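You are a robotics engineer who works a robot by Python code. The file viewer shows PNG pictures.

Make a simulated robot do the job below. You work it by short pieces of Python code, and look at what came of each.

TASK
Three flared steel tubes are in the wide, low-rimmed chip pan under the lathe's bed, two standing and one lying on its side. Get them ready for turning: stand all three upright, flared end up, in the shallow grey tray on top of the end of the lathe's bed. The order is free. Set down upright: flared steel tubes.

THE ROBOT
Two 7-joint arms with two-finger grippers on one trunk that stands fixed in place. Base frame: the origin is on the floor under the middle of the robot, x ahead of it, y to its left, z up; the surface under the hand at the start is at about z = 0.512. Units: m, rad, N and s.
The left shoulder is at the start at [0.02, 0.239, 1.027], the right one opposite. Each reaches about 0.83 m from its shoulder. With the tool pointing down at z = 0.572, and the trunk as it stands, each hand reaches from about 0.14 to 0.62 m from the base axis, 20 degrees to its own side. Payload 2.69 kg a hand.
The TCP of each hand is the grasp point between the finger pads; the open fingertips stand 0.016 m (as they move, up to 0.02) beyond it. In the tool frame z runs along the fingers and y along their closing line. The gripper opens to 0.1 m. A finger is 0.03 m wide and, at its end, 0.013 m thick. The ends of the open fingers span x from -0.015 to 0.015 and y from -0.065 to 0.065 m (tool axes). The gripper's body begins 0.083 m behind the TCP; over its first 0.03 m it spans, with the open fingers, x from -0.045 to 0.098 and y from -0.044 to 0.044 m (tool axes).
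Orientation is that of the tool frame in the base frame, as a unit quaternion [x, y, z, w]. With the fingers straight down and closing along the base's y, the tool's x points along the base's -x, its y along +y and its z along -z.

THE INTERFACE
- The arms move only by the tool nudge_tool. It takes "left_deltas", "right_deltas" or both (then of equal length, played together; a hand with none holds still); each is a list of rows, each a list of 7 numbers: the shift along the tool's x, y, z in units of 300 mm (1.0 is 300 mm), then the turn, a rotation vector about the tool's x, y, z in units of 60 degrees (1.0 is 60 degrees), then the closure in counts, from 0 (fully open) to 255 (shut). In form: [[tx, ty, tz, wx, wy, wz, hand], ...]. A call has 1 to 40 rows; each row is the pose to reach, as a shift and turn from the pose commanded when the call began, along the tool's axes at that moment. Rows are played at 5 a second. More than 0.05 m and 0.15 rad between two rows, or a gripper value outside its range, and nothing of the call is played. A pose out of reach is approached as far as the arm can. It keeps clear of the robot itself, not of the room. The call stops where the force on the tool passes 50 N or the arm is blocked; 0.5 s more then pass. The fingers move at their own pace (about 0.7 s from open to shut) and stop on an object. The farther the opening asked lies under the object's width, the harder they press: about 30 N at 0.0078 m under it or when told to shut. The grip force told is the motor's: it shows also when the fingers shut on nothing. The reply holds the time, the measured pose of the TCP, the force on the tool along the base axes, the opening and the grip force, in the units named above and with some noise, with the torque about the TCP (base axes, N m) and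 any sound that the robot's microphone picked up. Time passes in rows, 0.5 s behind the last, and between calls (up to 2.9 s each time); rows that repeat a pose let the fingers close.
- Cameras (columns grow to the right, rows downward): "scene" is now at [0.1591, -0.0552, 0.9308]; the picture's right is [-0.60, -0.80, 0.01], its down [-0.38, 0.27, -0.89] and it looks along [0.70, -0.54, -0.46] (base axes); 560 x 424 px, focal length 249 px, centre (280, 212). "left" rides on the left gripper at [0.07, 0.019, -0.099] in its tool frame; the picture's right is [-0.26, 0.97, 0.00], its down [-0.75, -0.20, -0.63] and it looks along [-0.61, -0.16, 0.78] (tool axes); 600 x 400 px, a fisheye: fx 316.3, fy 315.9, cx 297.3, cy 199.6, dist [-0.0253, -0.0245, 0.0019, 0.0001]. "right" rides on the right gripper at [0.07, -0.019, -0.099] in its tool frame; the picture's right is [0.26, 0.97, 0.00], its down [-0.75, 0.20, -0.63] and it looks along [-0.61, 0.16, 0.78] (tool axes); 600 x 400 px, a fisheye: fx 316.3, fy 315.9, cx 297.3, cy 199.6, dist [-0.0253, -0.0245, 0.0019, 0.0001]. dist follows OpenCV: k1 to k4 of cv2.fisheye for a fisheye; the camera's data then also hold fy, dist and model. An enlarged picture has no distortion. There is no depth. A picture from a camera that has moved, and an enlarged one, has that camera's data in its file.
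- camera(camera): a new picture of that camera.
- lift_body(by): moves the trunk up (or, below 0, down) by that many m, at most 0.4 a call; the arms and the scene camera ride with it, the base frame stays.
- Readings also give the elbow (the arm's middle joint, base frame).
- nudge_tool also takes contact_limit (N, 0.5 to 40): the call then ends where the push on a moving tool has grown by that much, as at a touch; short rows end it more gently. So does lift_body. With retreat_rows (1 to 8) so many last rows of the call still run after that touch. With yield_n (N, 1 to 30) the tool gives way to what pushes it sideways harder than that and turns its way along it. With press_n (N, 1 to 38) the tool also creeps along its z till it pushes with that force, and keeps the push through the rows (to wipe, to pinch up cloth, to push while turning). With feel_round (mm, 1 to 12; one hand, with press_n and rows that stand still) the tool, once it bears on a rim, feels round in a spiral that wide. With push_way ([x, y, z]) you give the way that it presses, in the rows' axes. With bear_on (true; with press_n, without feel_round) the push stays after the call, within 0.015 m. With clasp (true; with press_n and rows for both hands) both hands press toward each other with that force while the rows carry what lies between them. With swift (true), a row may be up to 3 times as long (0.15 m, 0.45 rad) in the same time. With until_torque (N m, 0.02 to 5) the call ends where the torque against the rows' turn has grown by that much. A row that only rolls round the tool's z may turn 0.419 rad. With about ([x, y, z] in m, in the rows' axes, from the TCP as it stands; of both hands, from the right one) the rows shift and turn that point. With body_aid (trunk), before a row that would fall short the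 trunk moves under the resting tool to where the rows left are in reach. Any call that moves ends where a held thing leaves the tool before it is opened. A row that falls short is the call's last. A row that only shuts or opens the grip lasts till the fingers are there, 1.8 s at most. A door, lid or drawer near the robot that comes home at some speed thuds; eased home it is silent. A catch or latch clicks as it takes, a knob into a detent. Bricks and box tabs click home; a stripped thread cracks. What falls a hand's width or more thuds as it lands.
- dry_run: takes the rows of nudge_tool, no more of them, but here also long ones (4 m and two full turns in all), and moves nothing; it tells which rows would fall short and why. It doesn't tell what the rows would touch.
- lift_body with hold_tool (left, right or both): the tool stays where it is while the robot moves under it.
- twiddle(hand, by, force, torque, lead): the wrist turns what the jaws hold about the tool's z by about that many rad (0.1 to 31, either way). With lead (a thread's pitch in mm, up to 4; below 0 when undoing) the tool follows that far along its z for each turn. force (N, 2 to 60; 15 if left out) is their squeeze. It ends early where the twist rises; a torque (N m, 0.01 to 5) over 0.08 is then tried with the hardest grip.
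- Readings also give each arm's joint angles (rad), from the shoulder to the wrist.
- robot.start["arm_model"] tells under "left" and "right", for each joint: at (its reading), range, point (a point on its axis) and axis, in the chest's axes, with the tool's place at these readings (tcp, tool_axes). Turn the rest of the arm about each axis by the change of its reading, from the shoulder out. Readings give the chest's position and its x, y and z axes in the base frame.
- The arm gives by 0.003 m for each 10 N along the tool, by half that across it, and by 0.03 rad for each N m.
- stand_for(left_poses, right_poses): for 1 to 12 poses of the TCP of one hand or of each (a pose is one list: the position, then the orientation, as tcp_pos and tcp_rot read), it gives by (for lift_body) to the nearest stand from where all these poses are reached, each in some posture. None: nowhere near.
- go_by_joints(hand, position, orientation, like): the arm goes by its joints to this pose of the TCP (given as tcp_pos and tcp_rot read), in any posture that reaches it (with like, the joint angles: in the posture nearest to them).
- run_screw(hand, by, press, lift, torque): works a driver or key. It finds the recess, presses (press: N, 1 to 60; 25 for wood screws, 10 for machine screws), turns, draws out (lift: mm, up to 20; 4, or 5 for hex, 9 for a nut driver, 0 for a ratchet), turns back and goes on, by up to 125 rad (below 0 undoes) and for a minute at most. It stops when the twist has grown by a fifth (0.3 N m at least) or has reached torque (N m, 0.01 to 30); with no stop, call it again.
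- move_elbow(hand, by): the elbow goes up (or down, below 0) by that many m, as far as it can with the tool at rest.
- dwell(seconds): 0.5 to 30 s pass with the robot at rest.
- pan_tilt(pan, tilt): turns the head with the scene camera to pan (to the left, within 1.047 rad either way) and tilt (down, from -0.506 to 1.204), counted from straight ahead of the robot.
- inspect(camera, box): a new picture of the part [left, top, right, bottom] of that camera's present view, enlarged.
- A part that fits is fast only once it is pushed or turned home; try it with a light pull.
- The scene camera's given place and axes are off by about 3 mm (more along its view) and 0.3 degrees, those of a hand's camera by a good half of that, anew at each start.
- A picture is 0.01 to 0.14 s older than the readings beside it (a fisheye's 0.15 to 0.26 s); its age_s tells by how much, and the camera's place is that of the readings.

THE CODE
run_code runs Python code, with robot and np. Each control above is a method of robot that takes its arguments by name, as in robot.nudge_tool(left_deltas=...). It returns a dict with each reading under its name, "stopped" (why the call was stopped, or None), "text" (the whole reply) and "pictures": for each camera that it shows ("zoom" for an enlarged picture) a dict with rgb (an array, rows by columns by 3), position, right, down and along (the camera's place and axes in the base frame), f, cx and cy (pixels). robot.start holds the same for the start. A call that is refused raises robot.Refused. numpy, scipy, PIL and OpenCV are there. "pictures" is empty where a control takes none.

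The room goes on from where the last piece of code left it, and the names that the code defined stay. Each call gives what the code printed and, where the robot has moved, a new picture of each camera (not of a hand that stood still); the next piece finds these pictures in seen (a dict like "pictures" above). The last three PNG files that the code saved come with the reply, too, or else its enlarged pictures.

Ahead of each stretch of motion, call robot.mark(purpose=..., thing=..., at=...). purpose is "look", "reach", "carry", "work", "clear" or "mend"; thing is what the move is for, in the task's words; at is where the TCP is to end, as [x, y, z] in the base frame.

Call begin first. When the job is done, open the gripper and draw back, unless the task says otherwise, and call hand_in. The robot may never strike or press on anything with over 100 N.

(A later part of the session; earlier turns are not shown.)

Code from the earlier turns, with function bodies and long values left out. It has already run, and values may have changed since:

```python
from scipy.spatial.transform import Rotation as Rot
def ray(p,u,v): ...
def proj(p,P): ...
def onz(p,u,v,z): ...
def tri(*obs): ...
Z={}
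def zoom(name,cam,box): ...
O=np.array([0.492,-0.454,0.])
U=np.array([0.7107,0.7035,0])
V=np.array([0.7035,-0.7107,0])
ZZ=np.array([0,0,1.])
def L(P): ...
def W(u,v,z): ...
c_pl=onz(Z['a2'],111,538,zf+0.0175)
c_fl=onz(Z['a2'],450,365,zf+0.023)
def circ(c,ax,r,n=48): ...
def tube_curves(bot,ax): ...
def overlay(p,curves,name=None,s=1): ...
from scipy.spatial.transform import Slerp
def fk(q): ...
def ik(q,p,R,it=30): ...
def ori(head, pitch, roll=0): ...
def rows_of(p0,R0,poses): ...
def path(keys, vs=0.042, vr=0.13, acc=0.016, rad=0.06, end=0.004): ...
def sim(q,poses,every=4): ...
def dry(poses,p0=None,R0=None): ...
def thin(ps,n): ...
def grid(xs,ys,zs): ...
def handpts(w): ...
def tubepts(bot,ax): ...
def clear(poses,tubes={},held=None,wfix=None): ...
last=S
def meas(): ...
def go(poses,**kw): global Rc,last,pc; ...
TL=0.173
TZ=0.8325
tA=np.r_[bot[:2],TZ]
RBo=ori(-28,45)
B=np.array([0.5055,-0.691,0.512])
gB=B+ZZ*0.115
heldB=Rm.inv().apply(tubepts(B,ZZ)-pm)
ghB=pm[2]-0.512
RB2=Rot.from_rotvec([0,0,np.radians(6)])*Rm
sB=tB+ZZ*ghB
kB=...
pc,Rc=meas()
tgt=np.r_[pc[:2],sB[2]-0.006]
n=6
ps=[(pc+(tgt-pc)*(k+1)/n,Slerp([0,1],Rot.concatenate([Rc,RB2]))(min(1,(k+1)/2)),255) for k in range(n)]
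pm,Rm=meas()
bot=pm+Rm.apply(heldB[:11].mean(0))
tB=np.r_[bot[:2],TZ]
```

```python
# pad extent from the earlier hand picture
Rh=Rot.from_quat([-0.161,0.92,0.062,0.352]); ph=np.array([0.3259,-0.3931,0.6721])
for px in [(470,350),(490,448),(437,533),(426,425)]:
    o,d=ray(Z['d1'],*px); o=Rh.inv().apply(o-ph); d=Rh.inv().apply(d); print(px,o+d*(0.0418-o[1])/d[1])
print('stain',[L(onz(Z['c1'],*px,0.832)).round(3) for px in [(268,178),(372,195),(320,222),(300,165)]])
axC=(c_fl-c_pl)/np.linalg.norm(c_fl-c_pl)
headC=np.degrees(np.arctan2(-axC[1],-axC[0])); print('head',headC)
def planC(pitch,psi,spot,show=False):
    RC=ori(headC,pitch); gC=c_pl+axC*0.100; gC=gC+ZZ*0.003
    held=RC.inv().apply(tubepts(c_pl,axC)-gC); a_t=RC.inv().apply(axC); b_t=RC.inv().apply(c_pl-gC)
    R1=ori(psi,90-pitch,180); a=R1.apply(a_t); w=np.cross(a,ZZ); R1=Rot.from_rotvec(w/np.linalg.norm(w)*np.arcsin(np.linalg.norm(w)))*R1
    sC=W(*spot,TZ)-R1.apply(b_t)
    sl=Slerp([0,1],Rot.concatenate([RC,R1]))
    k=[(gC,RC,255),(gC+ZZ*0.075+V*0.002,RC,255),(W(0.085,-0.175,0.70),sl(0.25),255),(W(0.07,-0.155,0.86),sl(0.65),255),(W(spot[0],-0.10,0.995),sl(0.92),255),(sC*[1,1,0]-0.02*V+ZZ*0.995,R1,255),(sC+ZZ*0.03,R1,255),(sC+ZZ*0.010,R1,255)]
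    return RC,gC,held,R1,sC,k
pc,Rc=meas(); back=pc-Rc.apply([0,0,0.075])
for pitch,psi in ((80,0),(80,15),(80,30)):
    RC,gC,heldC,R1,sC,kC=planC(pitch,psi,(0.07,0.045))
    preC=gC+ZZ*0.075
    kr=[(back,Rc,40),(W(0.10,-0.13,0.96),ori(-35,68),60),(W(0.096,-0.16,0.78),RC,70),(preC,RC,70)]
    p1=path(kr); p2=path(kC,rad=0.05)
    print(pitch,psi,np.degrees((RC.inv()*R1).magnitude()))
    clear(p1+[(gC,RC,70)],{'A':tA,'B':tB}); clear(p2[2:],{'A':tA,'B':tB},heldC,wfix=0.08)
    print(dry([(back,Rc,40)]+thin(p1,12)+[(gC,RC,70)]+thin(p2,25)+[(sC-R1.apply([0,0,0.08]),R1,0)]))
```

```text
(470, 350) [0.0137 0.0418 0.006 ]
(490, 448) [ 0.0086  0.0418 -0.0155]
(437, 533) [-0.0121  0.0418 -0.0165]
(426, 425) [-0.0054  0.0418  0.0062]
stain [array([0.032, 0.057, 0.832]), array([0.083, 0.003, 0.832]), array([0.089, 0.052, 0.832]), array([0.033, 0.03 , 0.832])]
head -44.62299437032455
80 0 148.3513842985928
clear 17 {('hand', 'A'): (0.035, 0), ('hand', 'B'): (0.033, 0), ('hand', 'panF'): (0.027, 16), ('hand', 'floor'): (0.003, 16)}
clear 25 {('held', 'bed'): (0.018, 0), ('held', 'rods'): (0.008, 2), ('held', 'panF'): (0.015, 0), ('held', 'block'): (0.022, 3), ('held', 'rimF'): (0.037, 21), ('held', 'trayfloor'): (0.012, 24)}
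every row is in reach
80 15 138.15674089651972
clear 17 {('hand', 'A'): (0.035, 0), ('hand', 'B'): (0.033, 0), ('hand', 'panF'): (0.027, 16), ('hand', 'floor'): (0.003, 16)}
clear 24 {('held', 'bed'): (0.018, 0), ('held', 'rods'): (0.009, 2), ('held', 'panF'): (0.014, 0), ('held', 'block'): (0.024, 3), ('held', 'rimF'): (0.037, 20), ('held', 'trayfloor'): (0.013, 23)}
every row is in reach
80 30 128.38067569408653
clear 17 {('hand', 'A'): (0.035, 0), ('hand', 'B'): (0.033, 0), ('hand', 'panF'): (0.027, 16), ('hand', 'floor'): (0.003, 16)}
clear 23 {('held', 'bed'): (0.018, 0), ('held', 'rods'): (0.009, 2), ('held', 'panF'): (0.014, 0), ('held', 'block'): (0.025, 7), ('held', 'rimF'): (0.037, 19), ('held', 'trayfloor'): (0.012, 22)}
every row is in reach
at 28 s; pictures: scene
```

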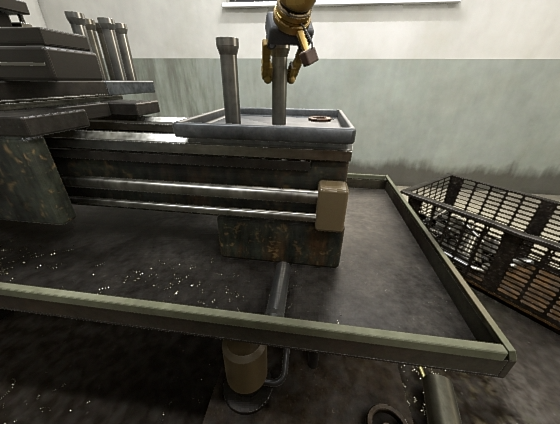

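```python
RC,gC,heldC,R1,sC,kC=planC(80,25,(0.07,0.05)); preC=gC+ZZ*0.07
pc,Rc=meas(); back=pc-Rc.apply([0,0,0.075]); p0=pc-ZZ*0.0005
robot.mark(purpose='clear',thing='far standing flared steel tube',at=back.tolist())
kr=[(back,Rc,40),(W(0.10,-0.135,0.96),ori(-35,68),60),(W(0.096,-0.16,0.78),RC,70),(preC,RC,70)]
r=go([(p0,Rc,40)]+path([(p0,Rc,40),(back,Rc,40)],vs=0.035,end=0.012))
if not r['stopped'] and r['right_gripper_width']>0.07:
    ps=path(kr,rad=0.07); clear(ps,{'A':tA,'B':tB}); t=dry(ps+[(gC,RC,70)]); print(t)
    if 'every row' in t:
        robot.mark(purpose='reach',thing='lying flared steel tube',at=gC.tolist())
        r=go(ps)
        zoom('g1','right',[150,0,450,300])
        overlay(Z['g1'],tube_curves(c_pl,axC),'o1.png',2)
```

```text
stopped None t 31.1 p [ 0.6346 -0.4289  1.001 ] err [-0.0021  0.      0.0013] rot err [-0.0002  0.0027  0.002 ] 
 F [0.0, 0.1, -0.7] T [0.02, -0.02, 0.01] w 0.0843 ff 0.0 q [2.32, -0.255, -0.824, 1.485, 1.328, -0.571, -0.792] elb [0.266, -0.1781, 1.2277]
clear 17 {('hand', 'A'): (0.035, 0), ('hand', 'B'): (0.033, 0)}
every row is in reach
stopped None t 35.8 p [ 0.4524 -0.2819  0.6071] err [-0.0016 -0.003   0.0014] rot err [-0.0007 -0.0002  0.0088] 
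 F [0.7, 0.5, -1.0] T [0.0, 0.01, -0.01] w 0.0724 ff 0.0 q [1.899, -0.07, -0.124, 1.738, 0.438, -0.03, 0.37] elb [0.334, -0.2202, 1.103]
g1 (600, 600, 3) 474.1 292.9 414.3 None
at 36 s; pictures: scene, right, g1.png, o1.png
```

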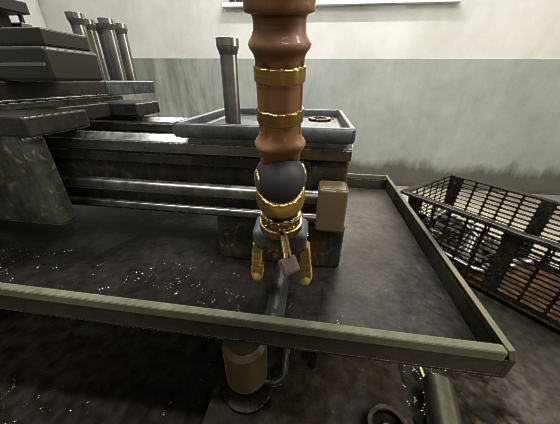

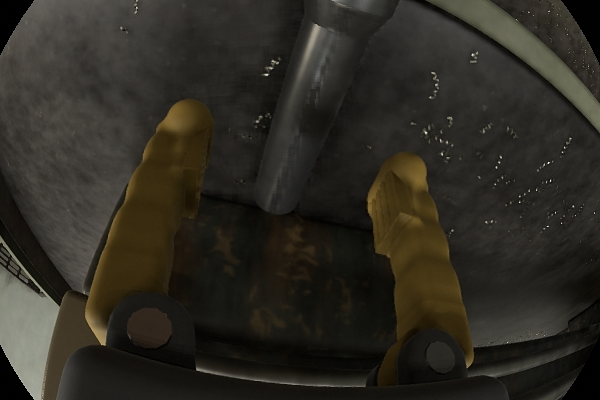

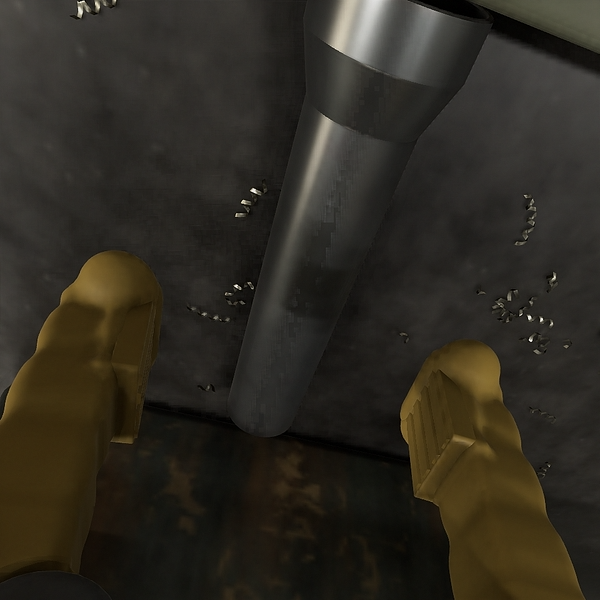

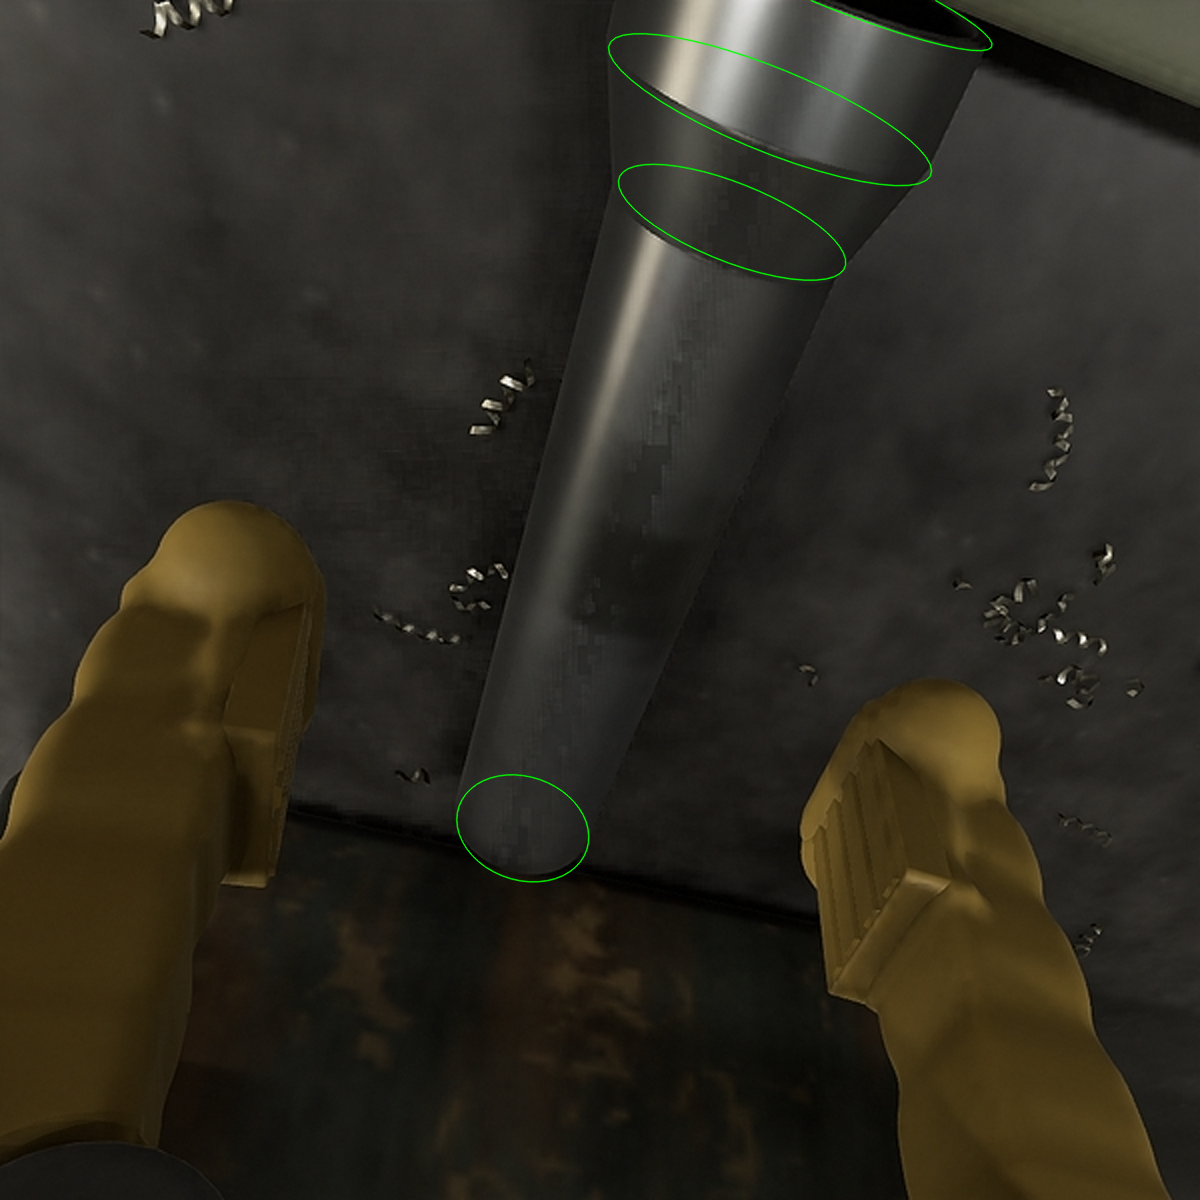

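```python
def carryC(g,RC,R1,sC):
    sl=Slerp([0,1],Rot.concatenate([RC,R1]))
    k=[(g,RC,255),(g+ZZ*0.075+V*0.004,RC,255),(W(0.088,-0.20,0.675),sl(0.2),255),(W(0.06,-0.185,0.82),sl(0.6),255),(W(0.055,-0.115,1.0),sl(0.93),255),(sC*[1,1,0]-0.02*V+ZZ*1.0,R1,255),(sC+ZZ*0.035,R1,255),(sC+ZZ*0.012,R1,255)]
    return path(k,rad=0.05,vr=0.12)
pc,Rc=meas()
p2=carryC(gC,RC,R1,sC)
clear(p2[3:],{'A':tA,'B':tB},heldC,wfix=0.09)
print(dry([(gC,RC,70)]+p2+[(sC-R1.apply([0,0,0.08]),R1,0)]))
q=np.array(last['right_joint angles']); 
for i,(p,R,g) in enumerate(p2):
    q,e=ik(q,p,R,10); f=fk(q); X=R.apply(heldC)+p
    print(i,L(p).round(3),'tube v',((X-O)@V).min().round(3),((X-O)@V).max().round(3),'zmin',X[:,2].min().round(3),'q',q.round(2),round(e,3),f[2][3].round(2))
```

```text
clear 24 {('held', 'bed'): (0.032, 0), ('held', 'block'): (0.039, 1), ('held', 'rods'): (0.025, 0), ('held', 'panF'): (0.037, 0), ('held', 'rimF'): (0.042, 19), ('held', 'trayfloor'): (0.015, 23)}
every row is in reach
0 [ 0.096 -0.151  0.548] tube v -0.224 -0.05 zmin 0.524 q [ 1.71 -0.07 -0.13  1.57  0.45 -0.01  0.39] 0.0 [ 0.36 -0.22  1.04]
1 [ 0.096 -0.149  0.575] tube v -0.223 -0.049 zmin 0.551 q [ 1.79 -0.07 -0.13  1.64  0.45 -0.02  0.38] 0.0 [ 0.36 -0.22  1.06]
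2 [ 0.095 -0.152  0.614] tube v -0.226 -0.051 zmin 0.588 q [ 1.92 -0.04 -0.1   1.75  0.45 -0.03  0.38] 0.0 [ 0.35 -0.23  1.1 ]
3 [ 0.093 -0.165  0.633] tube v -0.241 -0.064 zmin 0.602 q [ 1.99  0.07 -0.03  1.84  0.45  0.    0.37] 0.0 [ 0.34 -0.26  1.13]
4 [ 0.091 -0.179  0.649] tube v -0.256 -0.078 zmin 0.613 q [2.05 0.18 0.02 1.92 0.45 0.04 0.37] 0.0 [ 0.33 -0.29  1.14]
5 [ 0.089 -0.192  0.666] tube v -0.269 -0.092 zmin 0.623 q [2.1  0.29 0.07 2.   0.44 0.08 0.37] 0.0 [ 0.32 -0.33  1.15]
6 [ 0.086 -0.199  0.683] tube v -0.275 -0.1 zmin 0.634 q [2.16 0.41 0.1  2.06 0.44 0.09 0.38] 0.0 [ 0.3  -0.36  1.16]
7 [ 0.083 -0.197  0.702] tube v -0.273 -0.101 zmin 0.647 q [2.21 0.53 0.1  2.1  0.43 0.08 0.38] 0.0 [ 0.28 -0.4   1.17]
8 [ 0.079 -0.195  0.72 ] tube v -0.269 -0.103 zmin 0.659 q [2.28 0.63 0.09 2.13 0.43 0.06 0.39] 0.0 [ 0.26 -0.43  1.17]
9 [ 0.076 -0.193  0.739] tube v -0.265 -0.105 zmin 0.672 q [2.34 0.73 0.07 2.17 0.44 0.04 0.4 ] 0.0 [ 0.23 -0.45  1.17]
10 [ 0.072 -0.191  0.757] tube v -0.261 -0.107 zmin 0.685 q [2.42 0.83 0.04 2.2  0.45 0.02 0.42] 0.0 [ 0.21 -0.47  1.17]
11 [ 0.069 -0.19   0.776] tube v -0.256 -0.111 zmin 0.698 q [ 2.51  0.91 -0.    2.22  0.47 -0.    0.43] 0.0 [ 0.18 -0.49  1.17]
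12 [ 0.065 -0.188  0.794] tube v -0.25 -0.114 zmin 0.711 q [ 2.61  0.99 -0.06  2.25  0.49 -0.02  0.45] 0.0 [ 0.15 -0.51  1.16]
13 [ 0.061 -0.185  0.814] tube v -0.244 -0.118 zmin 0.726 q [ 2.74  1.06 -0.15  2.28  0.51 -0.03  0.48] 0.0 [ 0.13 -0.52  1.16]
14 [ 0.06  -0.178  0.838] tube v -0.232 -0.116 zmin 0.746 q [ 2.88  1.1  -0.24  2.29  0.55 -0.06  0.51] 0.0 [ 0.1  -0.53  1.15]
15 [ 0.059 -0.167  0.866] tube v -0.217 -0.112 zmin 0.77 q [ 2.97  1.11 -0.33  2.3   0.63 -0.09  0.52] 0.033 [ 0.09 -0.53  1.15]
16 [ 0.058 -0.156  0.893] tube v -0.201 -0.107 zmin 0.795 q [ 2.97  1.07 -0.45  2.32  0.9  -0.15  0.38] 0.115 [ 0.09 -0.53  1.16]
17 [ 0.057 -0.146  0.921] tube v -0.186 -0.103 zmin 0.821 q [ 2.97  0.83 -0.44  2.3   1.44 -0.44  0.04] 0.046 [ 0.1  -0.48  1.23]
18 [ 0.056 -0.135  0.95 ] tube v -0.17 -0.098 zmin 0.848 q [ 2.97  0.62 -0.49  2.3   1.59 -0.7   0.11] 0.006 [ 0.11 -0.44  1.27]
19 [ 0.056 -0.124  0.977] tube v -0.155 -0.093 zmin 0.875 q [ 2.96  0.5  -0.53  2.29  1.67 -0.85  0.21] 0.0 [ 0.12 -0.41  1.29]
20 [ 0.057 -0.098  0.999] tube v -0.125 -0.073 zmin 0.897 q [ 2.94  0.45 -0.55  2.23  1.72 -0.92  0.33] 0.0 [ 0.12 -0.39  1.3 ]
21 [ 0.06  -0.057  1.   ] tube v -0.082 -0.034 zmin 0.899 q [ 2.84  0.46 -0.53  2.09  1.73 -0.97  0.43] 0.0 [ 0.15 -0.4   1.29]
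22 [ 0.063 -0.016  1.   ] tube v -0.039 0.006 zmin 0.899 q [ 2.75  0.49 -0.51  1.95  1.72 -0.98  0.53] 0.0 [ 0.17 -0.4   1.27]
23 [0.066 0.023 0.995] tube v 0.001 0.046 zmin 0.894 q [ 2.66  0.53 -0.47  1.8   1.72 -0.99  0.61] 0.0 [ 0.19 -0.41  1.25]
24 [0.067 0.044 0.973] tube v 0.022 0.068 zmin 0.873 q [ 2.57  0.58 -0.43  1.71  1.72 -1.    0.61] 0.0 [ 0.21 -0.42  1.23]
25 [0.067 0.049 0.954] tube v 0.027 0.072 zmin 0.853 q [ 2.51  0.6  -0.41  1.68  1.73 -1.01  0.58] 0.0 [ 0.22 -0.43  1.22]
26 [0.067 0.049 0.945] tube v 0.027 0.072 zmin 0.844 q [ 2.49  0.62 -0.4   1.68  1.73 -1.01  0.56] 0.0 [ 0.22 -0.43  1.21]
at 36 s; pictures: scene
```

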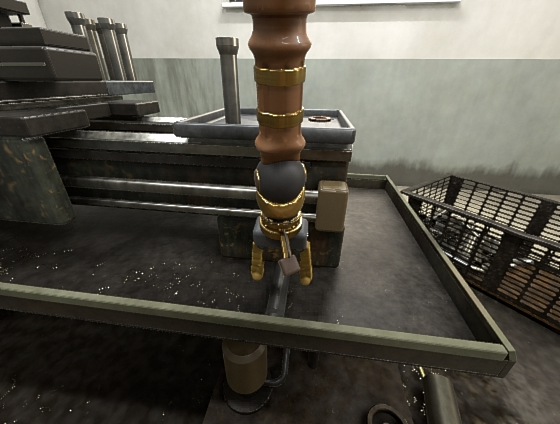

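```python
pc,Rc=meas()
ps=path([(pc,Rc,70),(gC,RC,70)],vs=0.022,acc=0.010,end=0.002)
ps+=[(gC,RC,70),(gC,RC,255)]
robot.mark(purpose='reach',thing='lying flared steel tube',at=gC.tolist())
r=go(ps)
zoom('g2','right',[150,0,450,300])
overlay(Z['g2'],tube_curves(c_pl,axC),'o1.png',2)
```

```text
stopped None t 39.0 p [ 0.4528 -0.2788  0.5345] err [-0.0012  0.0001 -0.0012] rot err [-0.004   0.0009  0.0022] 
 F [0.1, 0.9, -0.8] T [0.03, 0.04, 0.03] w 0.0313 ff 30.4 q [1.679, -0.077, -0.131, 1.543, 0.456, -0.003, 0.394] elb [0.3432, -0.2162, 1.0326]
g2 (600, 600, 3) 474.1 292.9 414.3 None
at 39 s; pictures: scene, right, g2.png, o1.png
```

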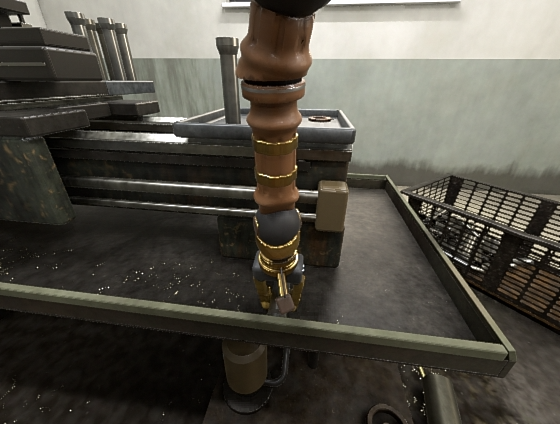

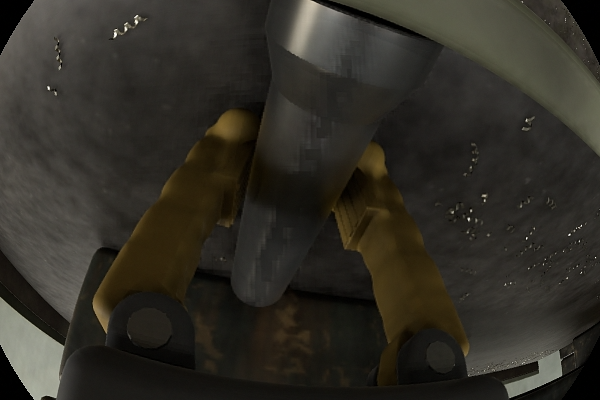

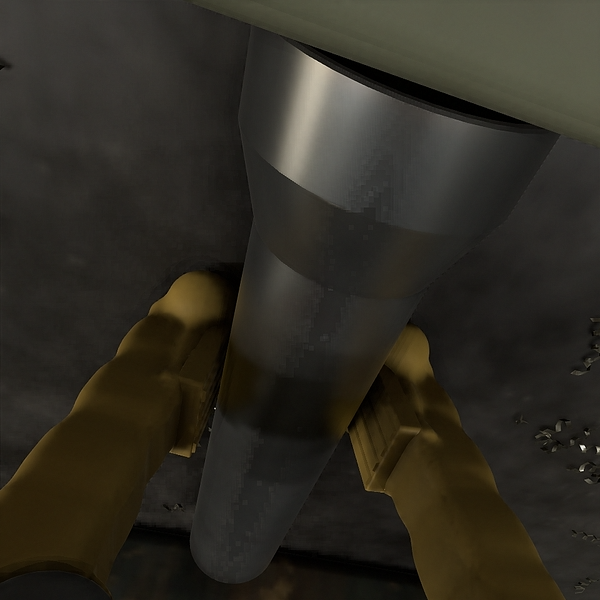

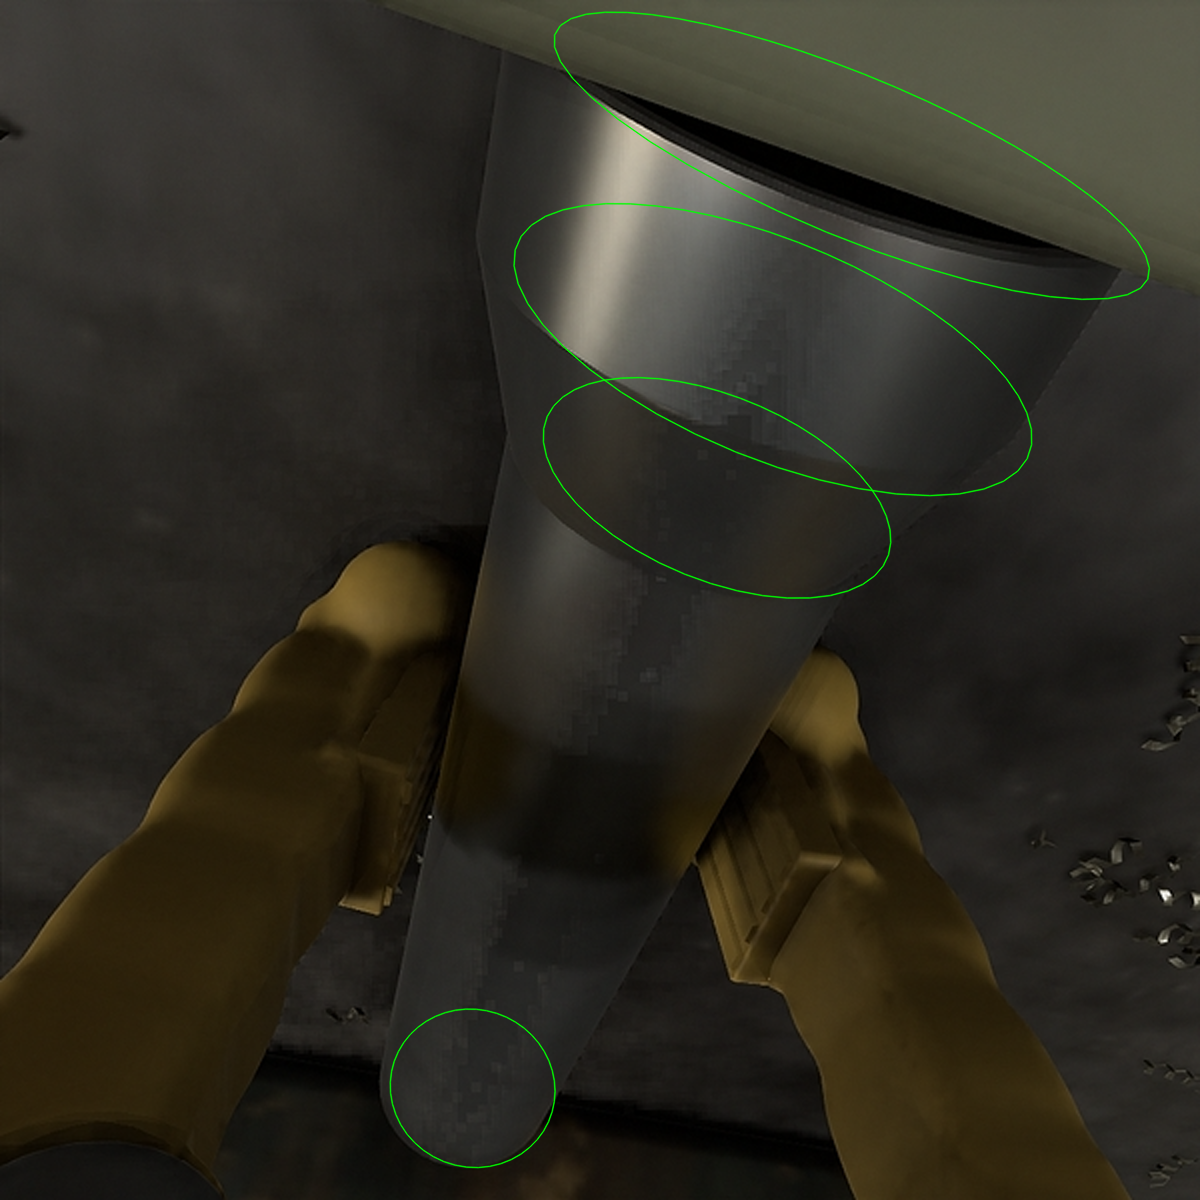

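```python
from scipy.optimize import least_squares
RB=0.018; RF=0.0232
def fit_tube(obs,bot0,ax0):
    # obs: (pic,u,v,kind); kind 'b'/'f' = outline of body/flare, or (height,radius) = on that ring
    ax0=np.array(ax0)/np.linalg.norm(ax0); e1=np.cross(ax0,[0.3,0.5,0.81]); e1/=np.linalg.norm(e1); e2=np.cross(ax0,e1)
    def un(x):
        a=ax0+x[3]*e1+x[4]*e2; return bot0+x[:3],a/np.linalg.norm(a)
    def res(x):
        b,a=un(x); out=[]
        for p,u,v,k in obs:
            o,d=ray(p,u,v)
            if k in ('b','f'):
                n=np.cross(d,a); n/=np.linalg.norm(n); out.append(abs((b-o)@n)-(RB if k=='b' else RF))
            else:
                C=np.array(circ(b+a*k[0],a,k[1],720))-o; out.append(np.linalg.norm(np.cross(C,d),axis=1).min())
        return np.r_[np.array(out)*1000,x[:3]*20,x[3:]*2]
    s=least_squares(res,np.zeros(5),x_scale=[.001]*3+[.01]*2,diff_step=None); print('res',s.fun[:len(obs)].round(2)); return un(s.x)
g=Z['g2']
obs=[(g,u/2,v/2,k) for u,v,k in [(505,445,'b'),(487,545,'b'),(440,790,'b'),(398,985,'b'),(840,610,'b'),(772,722,'b'),(625,975,'b'),(575,1060,'b'),(497,100,'f'),(481,205,'f'),(1105,297,'f'),(1050,385,'f'),(470,1166,(0,RB)),(420,1153,(0,RB)),(700,172,(TL,RF)),(900,243,(TL,RF)),(1050,268,(TL,RF))]]
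b,a=fit_tube(obs,c_pl,axC); print(b,a,'was',c_pl,axC)
pm,Rm=meas(); print('in tool',Rm.inv().apply(b-pm),Rm.inv().apply(a),'axis at tcp',Rm.inv().apply(b+a*((pm-b)@a)-pm))
overlay(g,tube_curves(b,a),'o1.png',2)
```

```text
res [ 0.03 -0.17 -0.51 -0.17  0.17 -0.1  -0.21 -0.36  0.14  0.17 -0.01  0.1   0.1   0.14  0.31  0.04  0.33]
[ 0.5232 -0.3494  0.5294] [-0.7155  0.6975  0.0385] was [ 0.5252 -0.3491  0.5295] [-0.7114  0.7021  0.0318]
in tool [-0.0973 -0.0011  0.0225] [ 0.9769 -0.0041 -0.2135] axis at tcp [ 0.0003 -0.0015  0.0012]
at 39 s; pictures: o1.png
```

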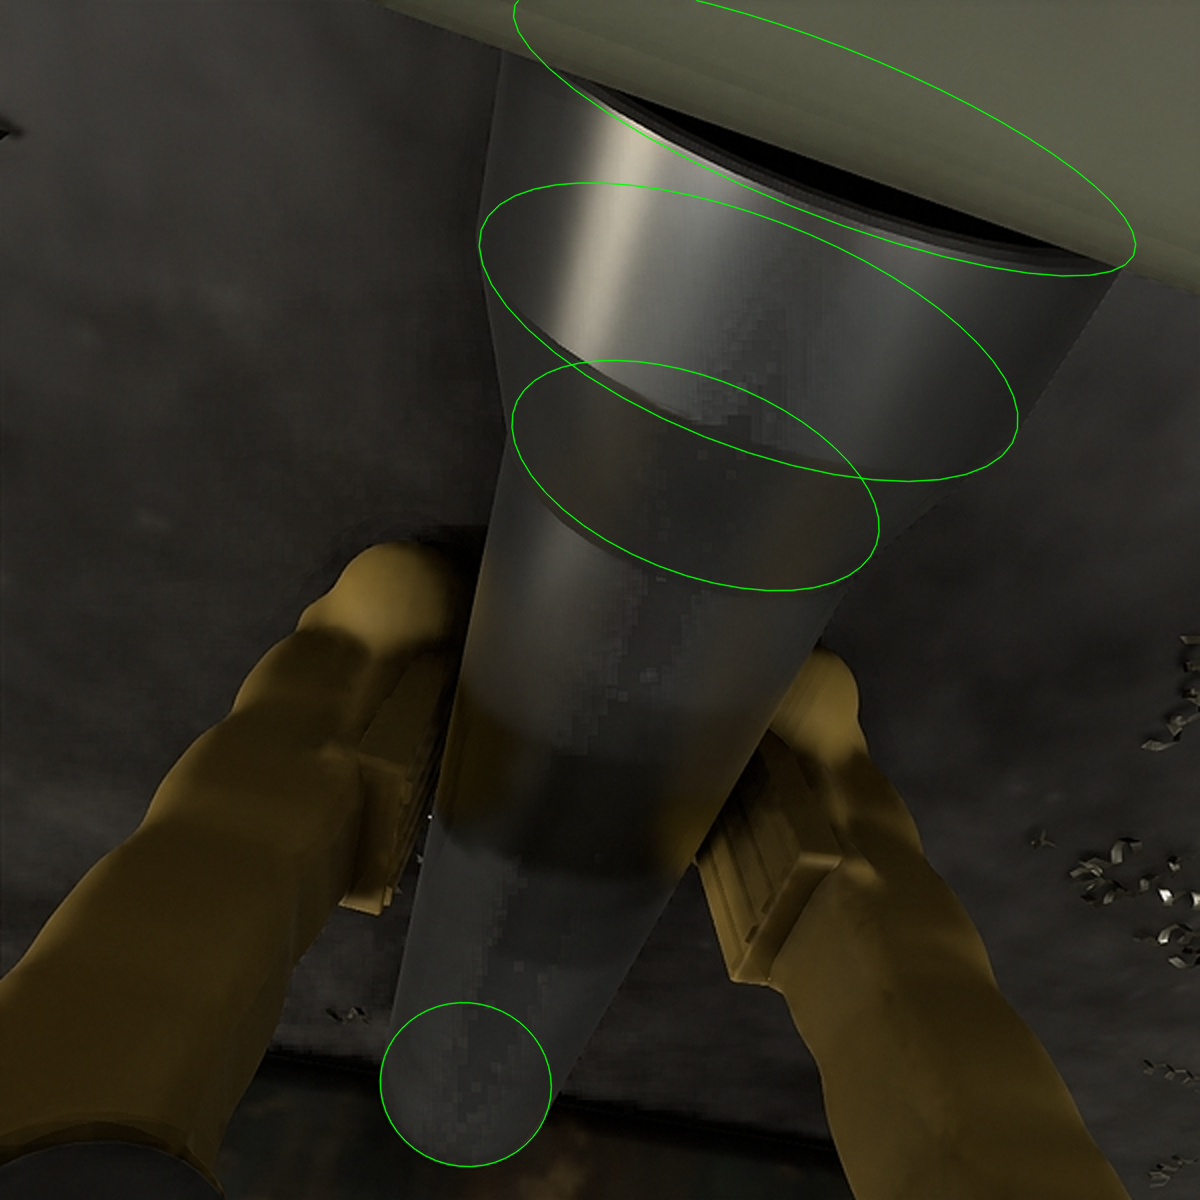

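```python
pc,Rc=meas()
a_t=Rc.inv().apply(a); b_t=Rc.inv().apply(b-pc); heldC=Rc.inv().apply(tubepts(b,a)-pc)
def upright(R,a_t):
    aa=R.apply(a_t); w=np.cross(aa,ZZ); return Rot.from_rotvec(w/np.linalg.norm(w)*np.arcsin(np.linalg.norm(w)))*R
R1=upright(ori(25,10,180),a_t); tC=W(0.065,0.06,TZ); sC=tC-R1.apply(b_t)
sl=Slerp([0,1],Rot.concatenate([Rc,R1]))
k=[(pc,Rc,255),(pc+ZZ*0.015+V*0.004,Rc,255),(pc+ZZ*0.078+V*0.006,Rc,255),(W(0.088,-0.202,0.675),sl(0.2),255),(W(0.06,-0.187,0.82),sl(0.6),255),(W(0.055,-0.115,1.0),sl(0.93),255),(sC*[1,1,0]-0.02*V+ZZ*1.0,R1,255),(sC+ZZ*0.04,R1,255),(sC+ZZ*0.014,R1,255)]
ps=path(k,rad=0.045,vr=0.12,acc=0.012)
clear(ps[3:],{'A':tA,'B':tB},heldC,wfix=0.09)
for p,R,g_ in ps[:5]:
    X=R.apply(heldC)+p; print(((X-O)@V).min().round(4),X[:,2].min().round(3))
t=dry(ps); print(t)
if 'every row' in t:
    robot.mark(purpose='carry',thing='lying flared steel tube',at=sC.tolist())
    r=go(ps)
    pm,Rm=meas(); bot=pm+Rm.apply(b_t); print('bottom',bot,L(bot),Rm.apply(a_t))
    zoom('e1','scene',[210,10,370,150]); zoom('g3','right',[150,0,450,300])
    i1=overlay(Z['e1'],tube_curves(bot,Rm.apply(a_t)),'o1.png',2); i2=overlay(Z['g3'],tube_curves(bot,Rm.apply(a_t)),'o2.png',2)
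```

```text
clear 25 {('held', 'bed'): (0.026, 0), ('held', 'block'): (0.039, 1), ('held', 'rods'): (0.022, 1), ('held', 'panF'): (0.034, 0), ('held', 'rimF'): (0.042, 19), ('held', 'trayfloor'): (0.016, 24)}
-0.2237 0.521
-0.2218 0.543
-0.2215 0.576
-0.2347 0.6
-0.2502 0.61
every row is in reach
stopped None t 45.9 p [ 0.5797 -0.4553  0.9461] err [-0.0002 -0.0025 -0.0002] rot err [ 0.0015 -0.004  -0.0081] 
 F [0.4, -0.9, -3.5] T [-0.03, -0.02, 0.01] w 0.0313 ff 29.9 q [2.491, 0.646, -0.384, 1.625, 1.681, -0.984, 0.614] elb [0.1946, -0.4415, 1.2091]
bottom [ 0.5806 -0.4533  0.8463] [0.0635 0.0618 0.8463] [-0.004  -0.0015  1.    ]
e1 (424, 560, 3) 753.1 249.7 611.8 None
g3 (600, 600, 3) 474.1 292.9 414.3 None
at 46 s; pictures: scene, right, g3.png, o1.png, o2.png
```

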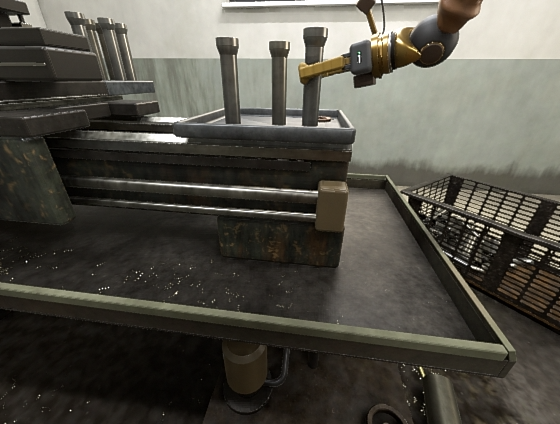

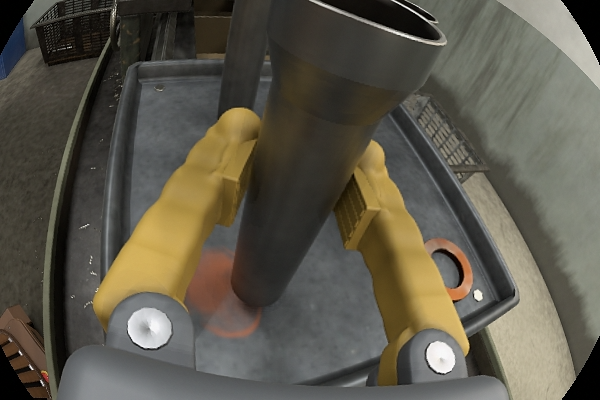

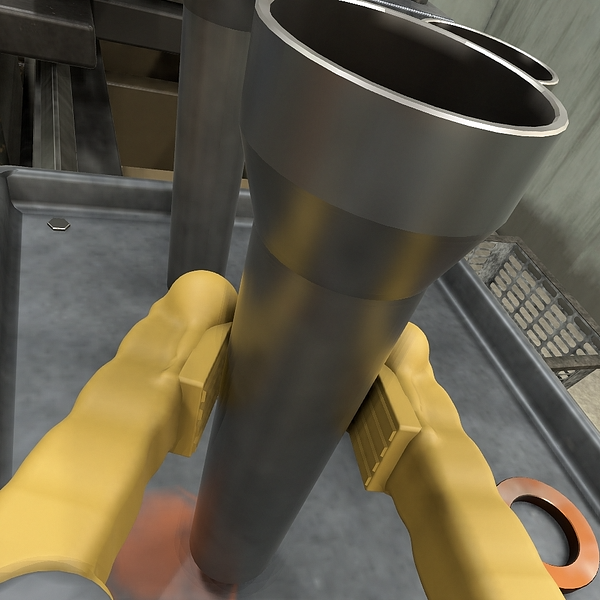

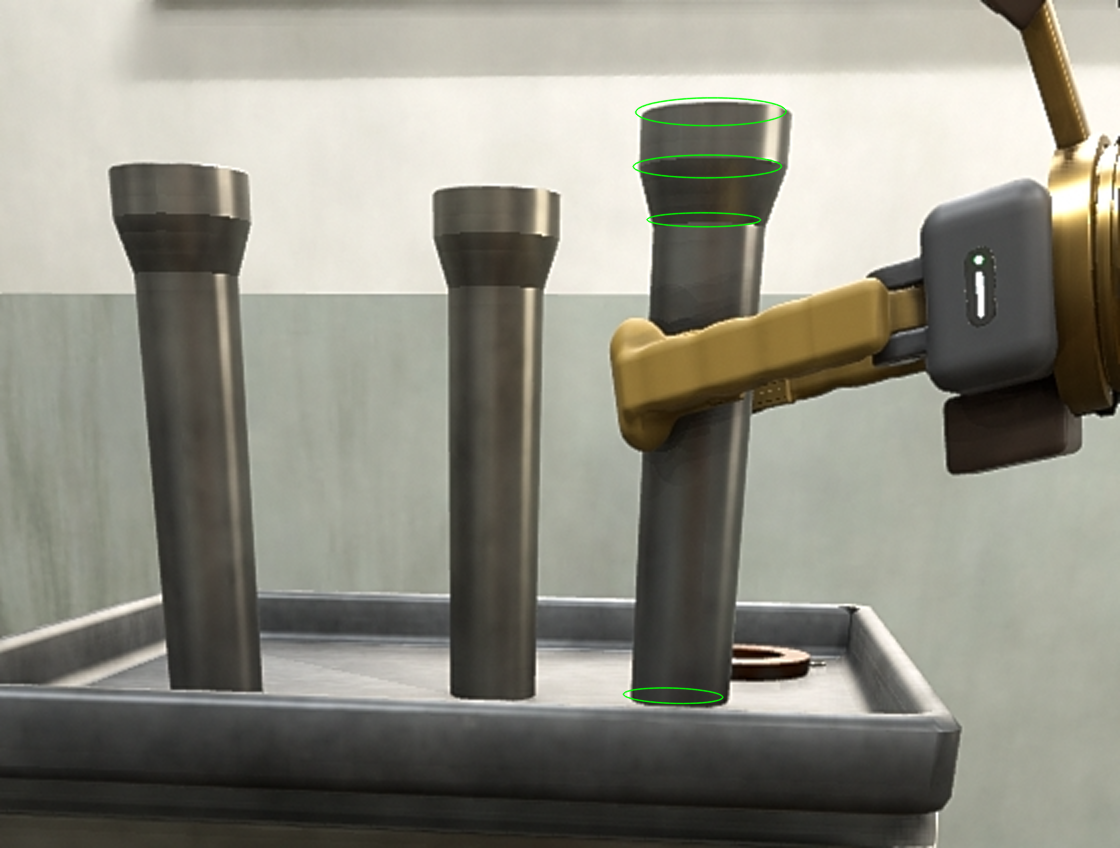

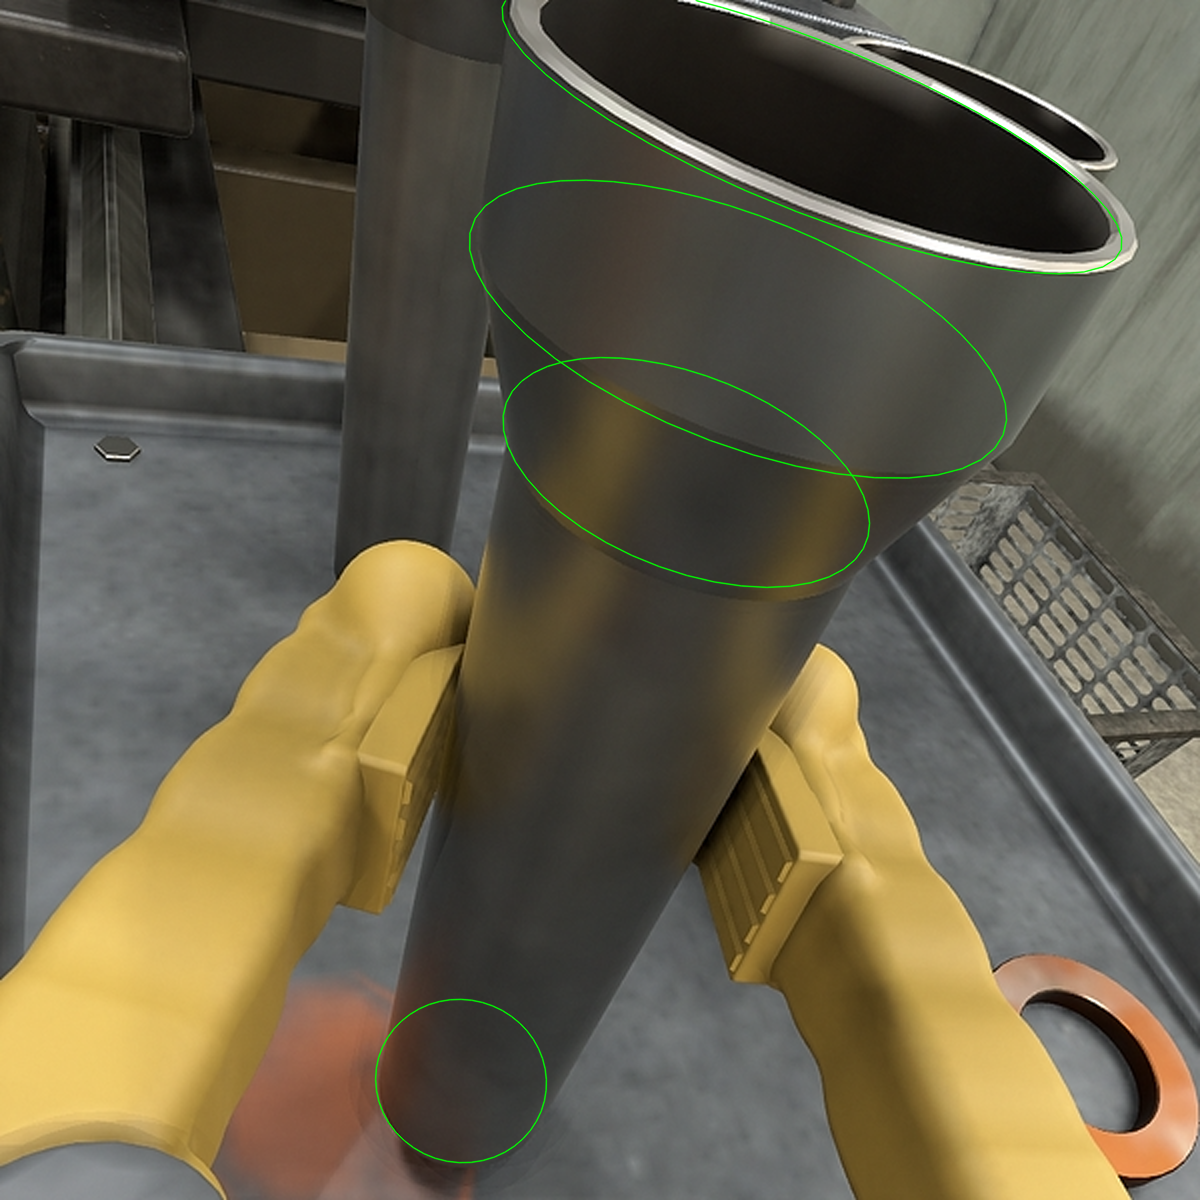

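```python
pc,Rc=meas()
tgt=np.r_[pc[:2],sC[2]-0.006]
n=7; ps=[(pc+(tgt-pc)*(k+1)/n,Rc,255) for k in range(n)]
robot.mark(purpose='carry',thing='lying flared steel tube',at=[pc[0],pc[1],sC[2]])
r=go(ps,contact_limit=3.0)
pm,Rm=meas(); bot=pm+Rm.apply(b_t); print('bottom',bot,L(bot),Rm.apply(a_t)); tC=np.r_[bot[:2],TZ]
back=pm-Rm.apply([0,0,0.12])+ZZ*0.02
pb=path([(pm,Rm,40),(pm-Rm.apply([0,0,0.06]),Rm,40),(back,Rm,0)],vs=0.035)
clear(pb,{'A':tA,'B':tB,'C':tC}); print(dry(pb,pm,Rm))
```

```text
stopped stopped in row 7 (right hand): the force on the tool changed by as much as was asked; the commanded pose now lies on the row's line, as far along as the tool got t 47.7 p [ 0.58   -0.4551  0.9354] err [0.0003 0.0002 0.0091] rot err [0.0015 0.0003 0.0012] 
 F [0.6, 0.4, -2.2] T [0.03, -0.07, 0.02] w 0.0313 ff 30.1 q [2.464, 0.663, -0.367, 1.62, 1.688, -0.984, 0.586] elb [0.1988, -0.4438, 1.2022]
clock: 47.7
left_tcp_pos: [0.4584, -0.0226, 1.1526]
left_tcp_rot: [0.0, 1.0, 0.001, -0.002]
left_force: [-0.4, 0.1, -0.4]
left_ft_torque: [0.04, -0.02, -0.01]
left_gripper_width: 0.1
left_finger_force: 0.1
left_joint angles: [2.609, -0.286, 0.534, 0.771, -0.061, -1.763, 0.586]
left_elbow: [0.1957, 0.1335, 1.2756]
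right_tcp_pos: [0.58, -0.4551, 0.9354]
right_tcp_rot: [0.76, 0.164, 0.614, -0.136]
right_force: [0.6, 0.4, -2.2]
right_ft_torque: [0.03, -0.07, 0.02]
right_gripper_width: 0.0313
right_finger_force: 30.1
right_joint angles: [2.464, 0.663, -0.367, 1.62, 1.688, -0.984, 0.586]
right_elbow: [0.1988, -0.4438, 1.2022]
right joints allow a turn about the tool's z of: [2.269, -4.363]
trunk travel left (down, up): [-0.253, 0.437]
chest position: [0.0174, 0.0004, 1.0274]
chest axes: [[0.9998, 0.0, -0.0173], [0.0, 1.0, 0.0002], [0.0173, -0.0002, 0.9998]]
head pan, tilt: [-0.648, 0.469]
stopped in row 7 (right hand): the force on the tool changed by as much as was asked; the commanded pose now lies on the row's line, as far along as the tool got
bottom [ 0.5809 -0.453   0.8356] [0.0639 0.0618 0.8356] [-0.0037 -0.003   1.    ]
clear 6 {('hand', 'C'): (0.018, 0)}
every row is in reach
at 48 s; pictures: scene, right
```

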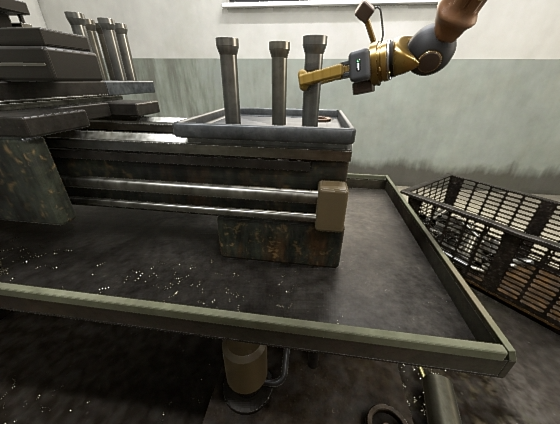

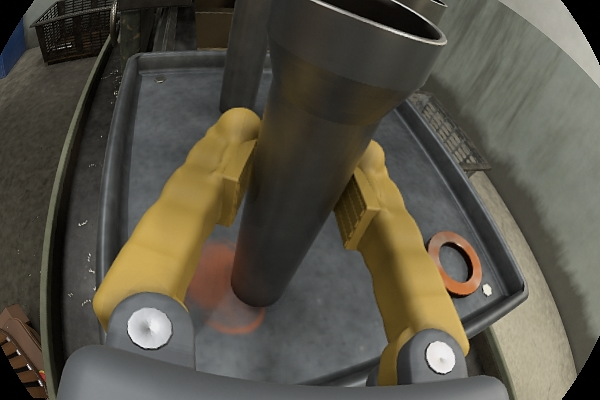

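```python
zoom('h1','scene',[210,20,340,135])
p=Z['h1']; im=p['rgb'].astype(float).mean(2)
for nm,t in (('A',tA),('B',tB),('C',tC)):
    o=p['position']; hd=(t-o)*[1,1,0]; hd/=np.linalg.norm(hd); near=t-hd*RF
    u,v=proj(p,near+ZZ*TL); u=int(round(u)); v0=int(v)-10
    col=im[v0:v0+22,u-2:u+3].mean(1); gr=-np.diff(col); i=gr.argmax(); vv=v0+0.5+(np.arange(i-1,i+2)@gr[i-1:i+2])/gr[i-1:i+2].sum()
    oo,d=ray(p,u,vv); s=np.linalg.norm((near-oo)[:2])/np.linalg.norm(d[:2]); print(nm,'top z',(oo+d*s)[2].round(4),u,round(vv,1))
```

```text
h1 (424, 560, 3) 916.8 298.4 707.9 None
A top z 1.0068 105 62.5
B top z 1.0065 297 76.6
C top z 1.0068 422 53.7
at 48 s; pictures: h1.png
```

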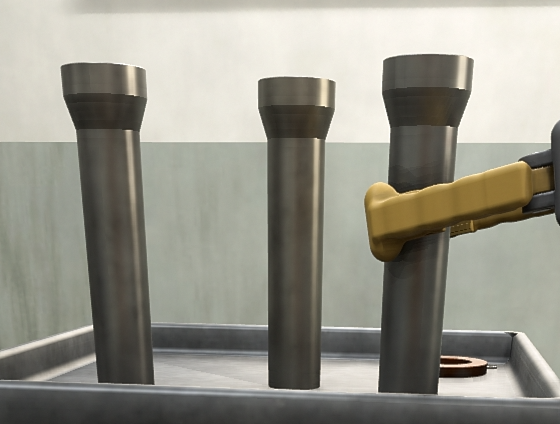

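```python
pc,Rc=meas(); back=pc-Rc.apply([0,0,0.14])+ZZ*0.025
pb=path([(pc,Rc,30),(pc-Rc.apply([0,0,0.06]),Rc,30),(back,Rc,0)],vs=0.035)
clear(pb,{'A':tA,'B':tB,'C':tC}); t=dry(pb); print(t)
if 'every row' in t:
    robot.mark(purpose='clear',thing='lying flared steel tube',at=back.tolist())
    r=go([(pc,Rc,30)]+pb)
    zoom('h2','scene',[160,10,380,170]); zoom('h3','right',[130,40,480,340])
```

```text
clear 7 {('hand', 'C'): (0.019, 0)}
every row is in reach
stopped None t 50.2 p [ 0.4537 -0.5124  0.9897] err [-0.0019 -0.0002  0.    ] rot err [ 0.004   0.0009 -0.0018] 
 F [0.5, 0.4, -0.1] T [0.01, -0.01, 0.0] w 0.0995 ff 0.0 q [2.782, 0.6, -0.845, 1.82, 1.522, -1.255, 0.654] elb [0.128, -0.4347, 1.2554]
h2 (424, 560, 3) 633.0 305.5 522.5 None
h3 (600, 600, 3) 421.1 282.1 320.4 None
at 50 s; pictures: scene, right, h2.png, h3.png
```

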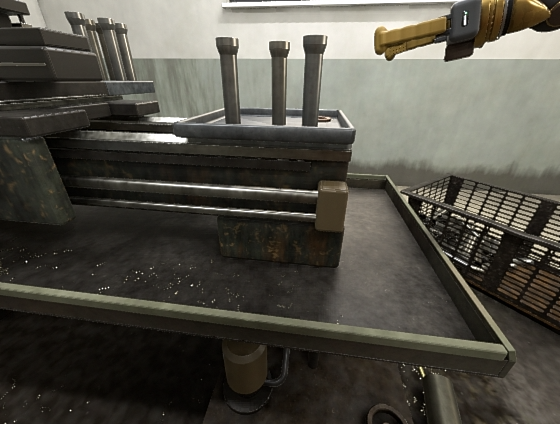

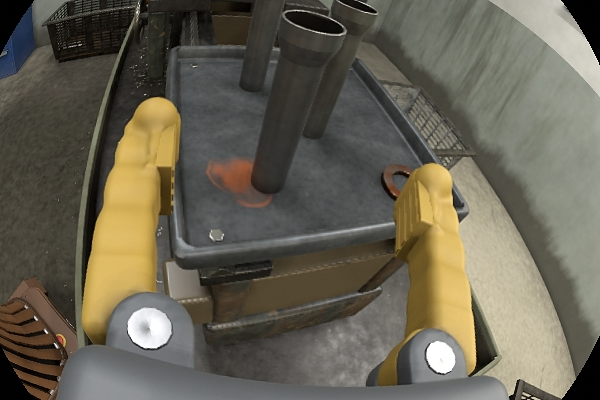

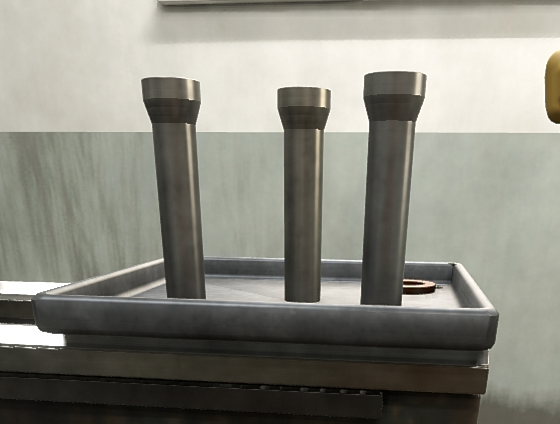

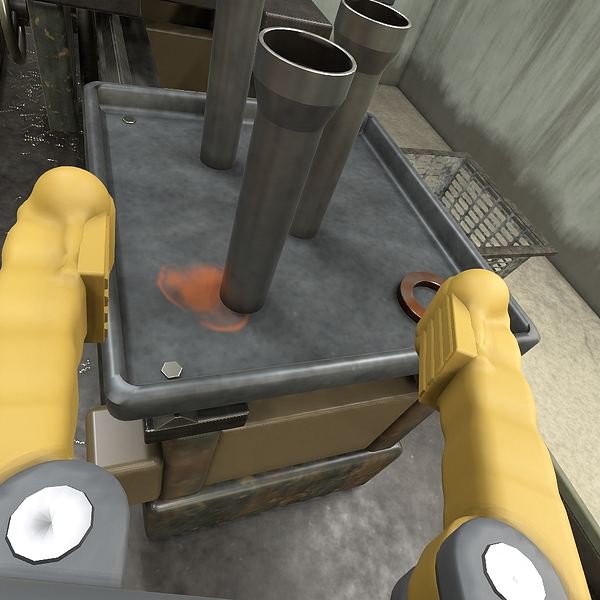

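Request:
hand_in()

```text
Handed in.
```

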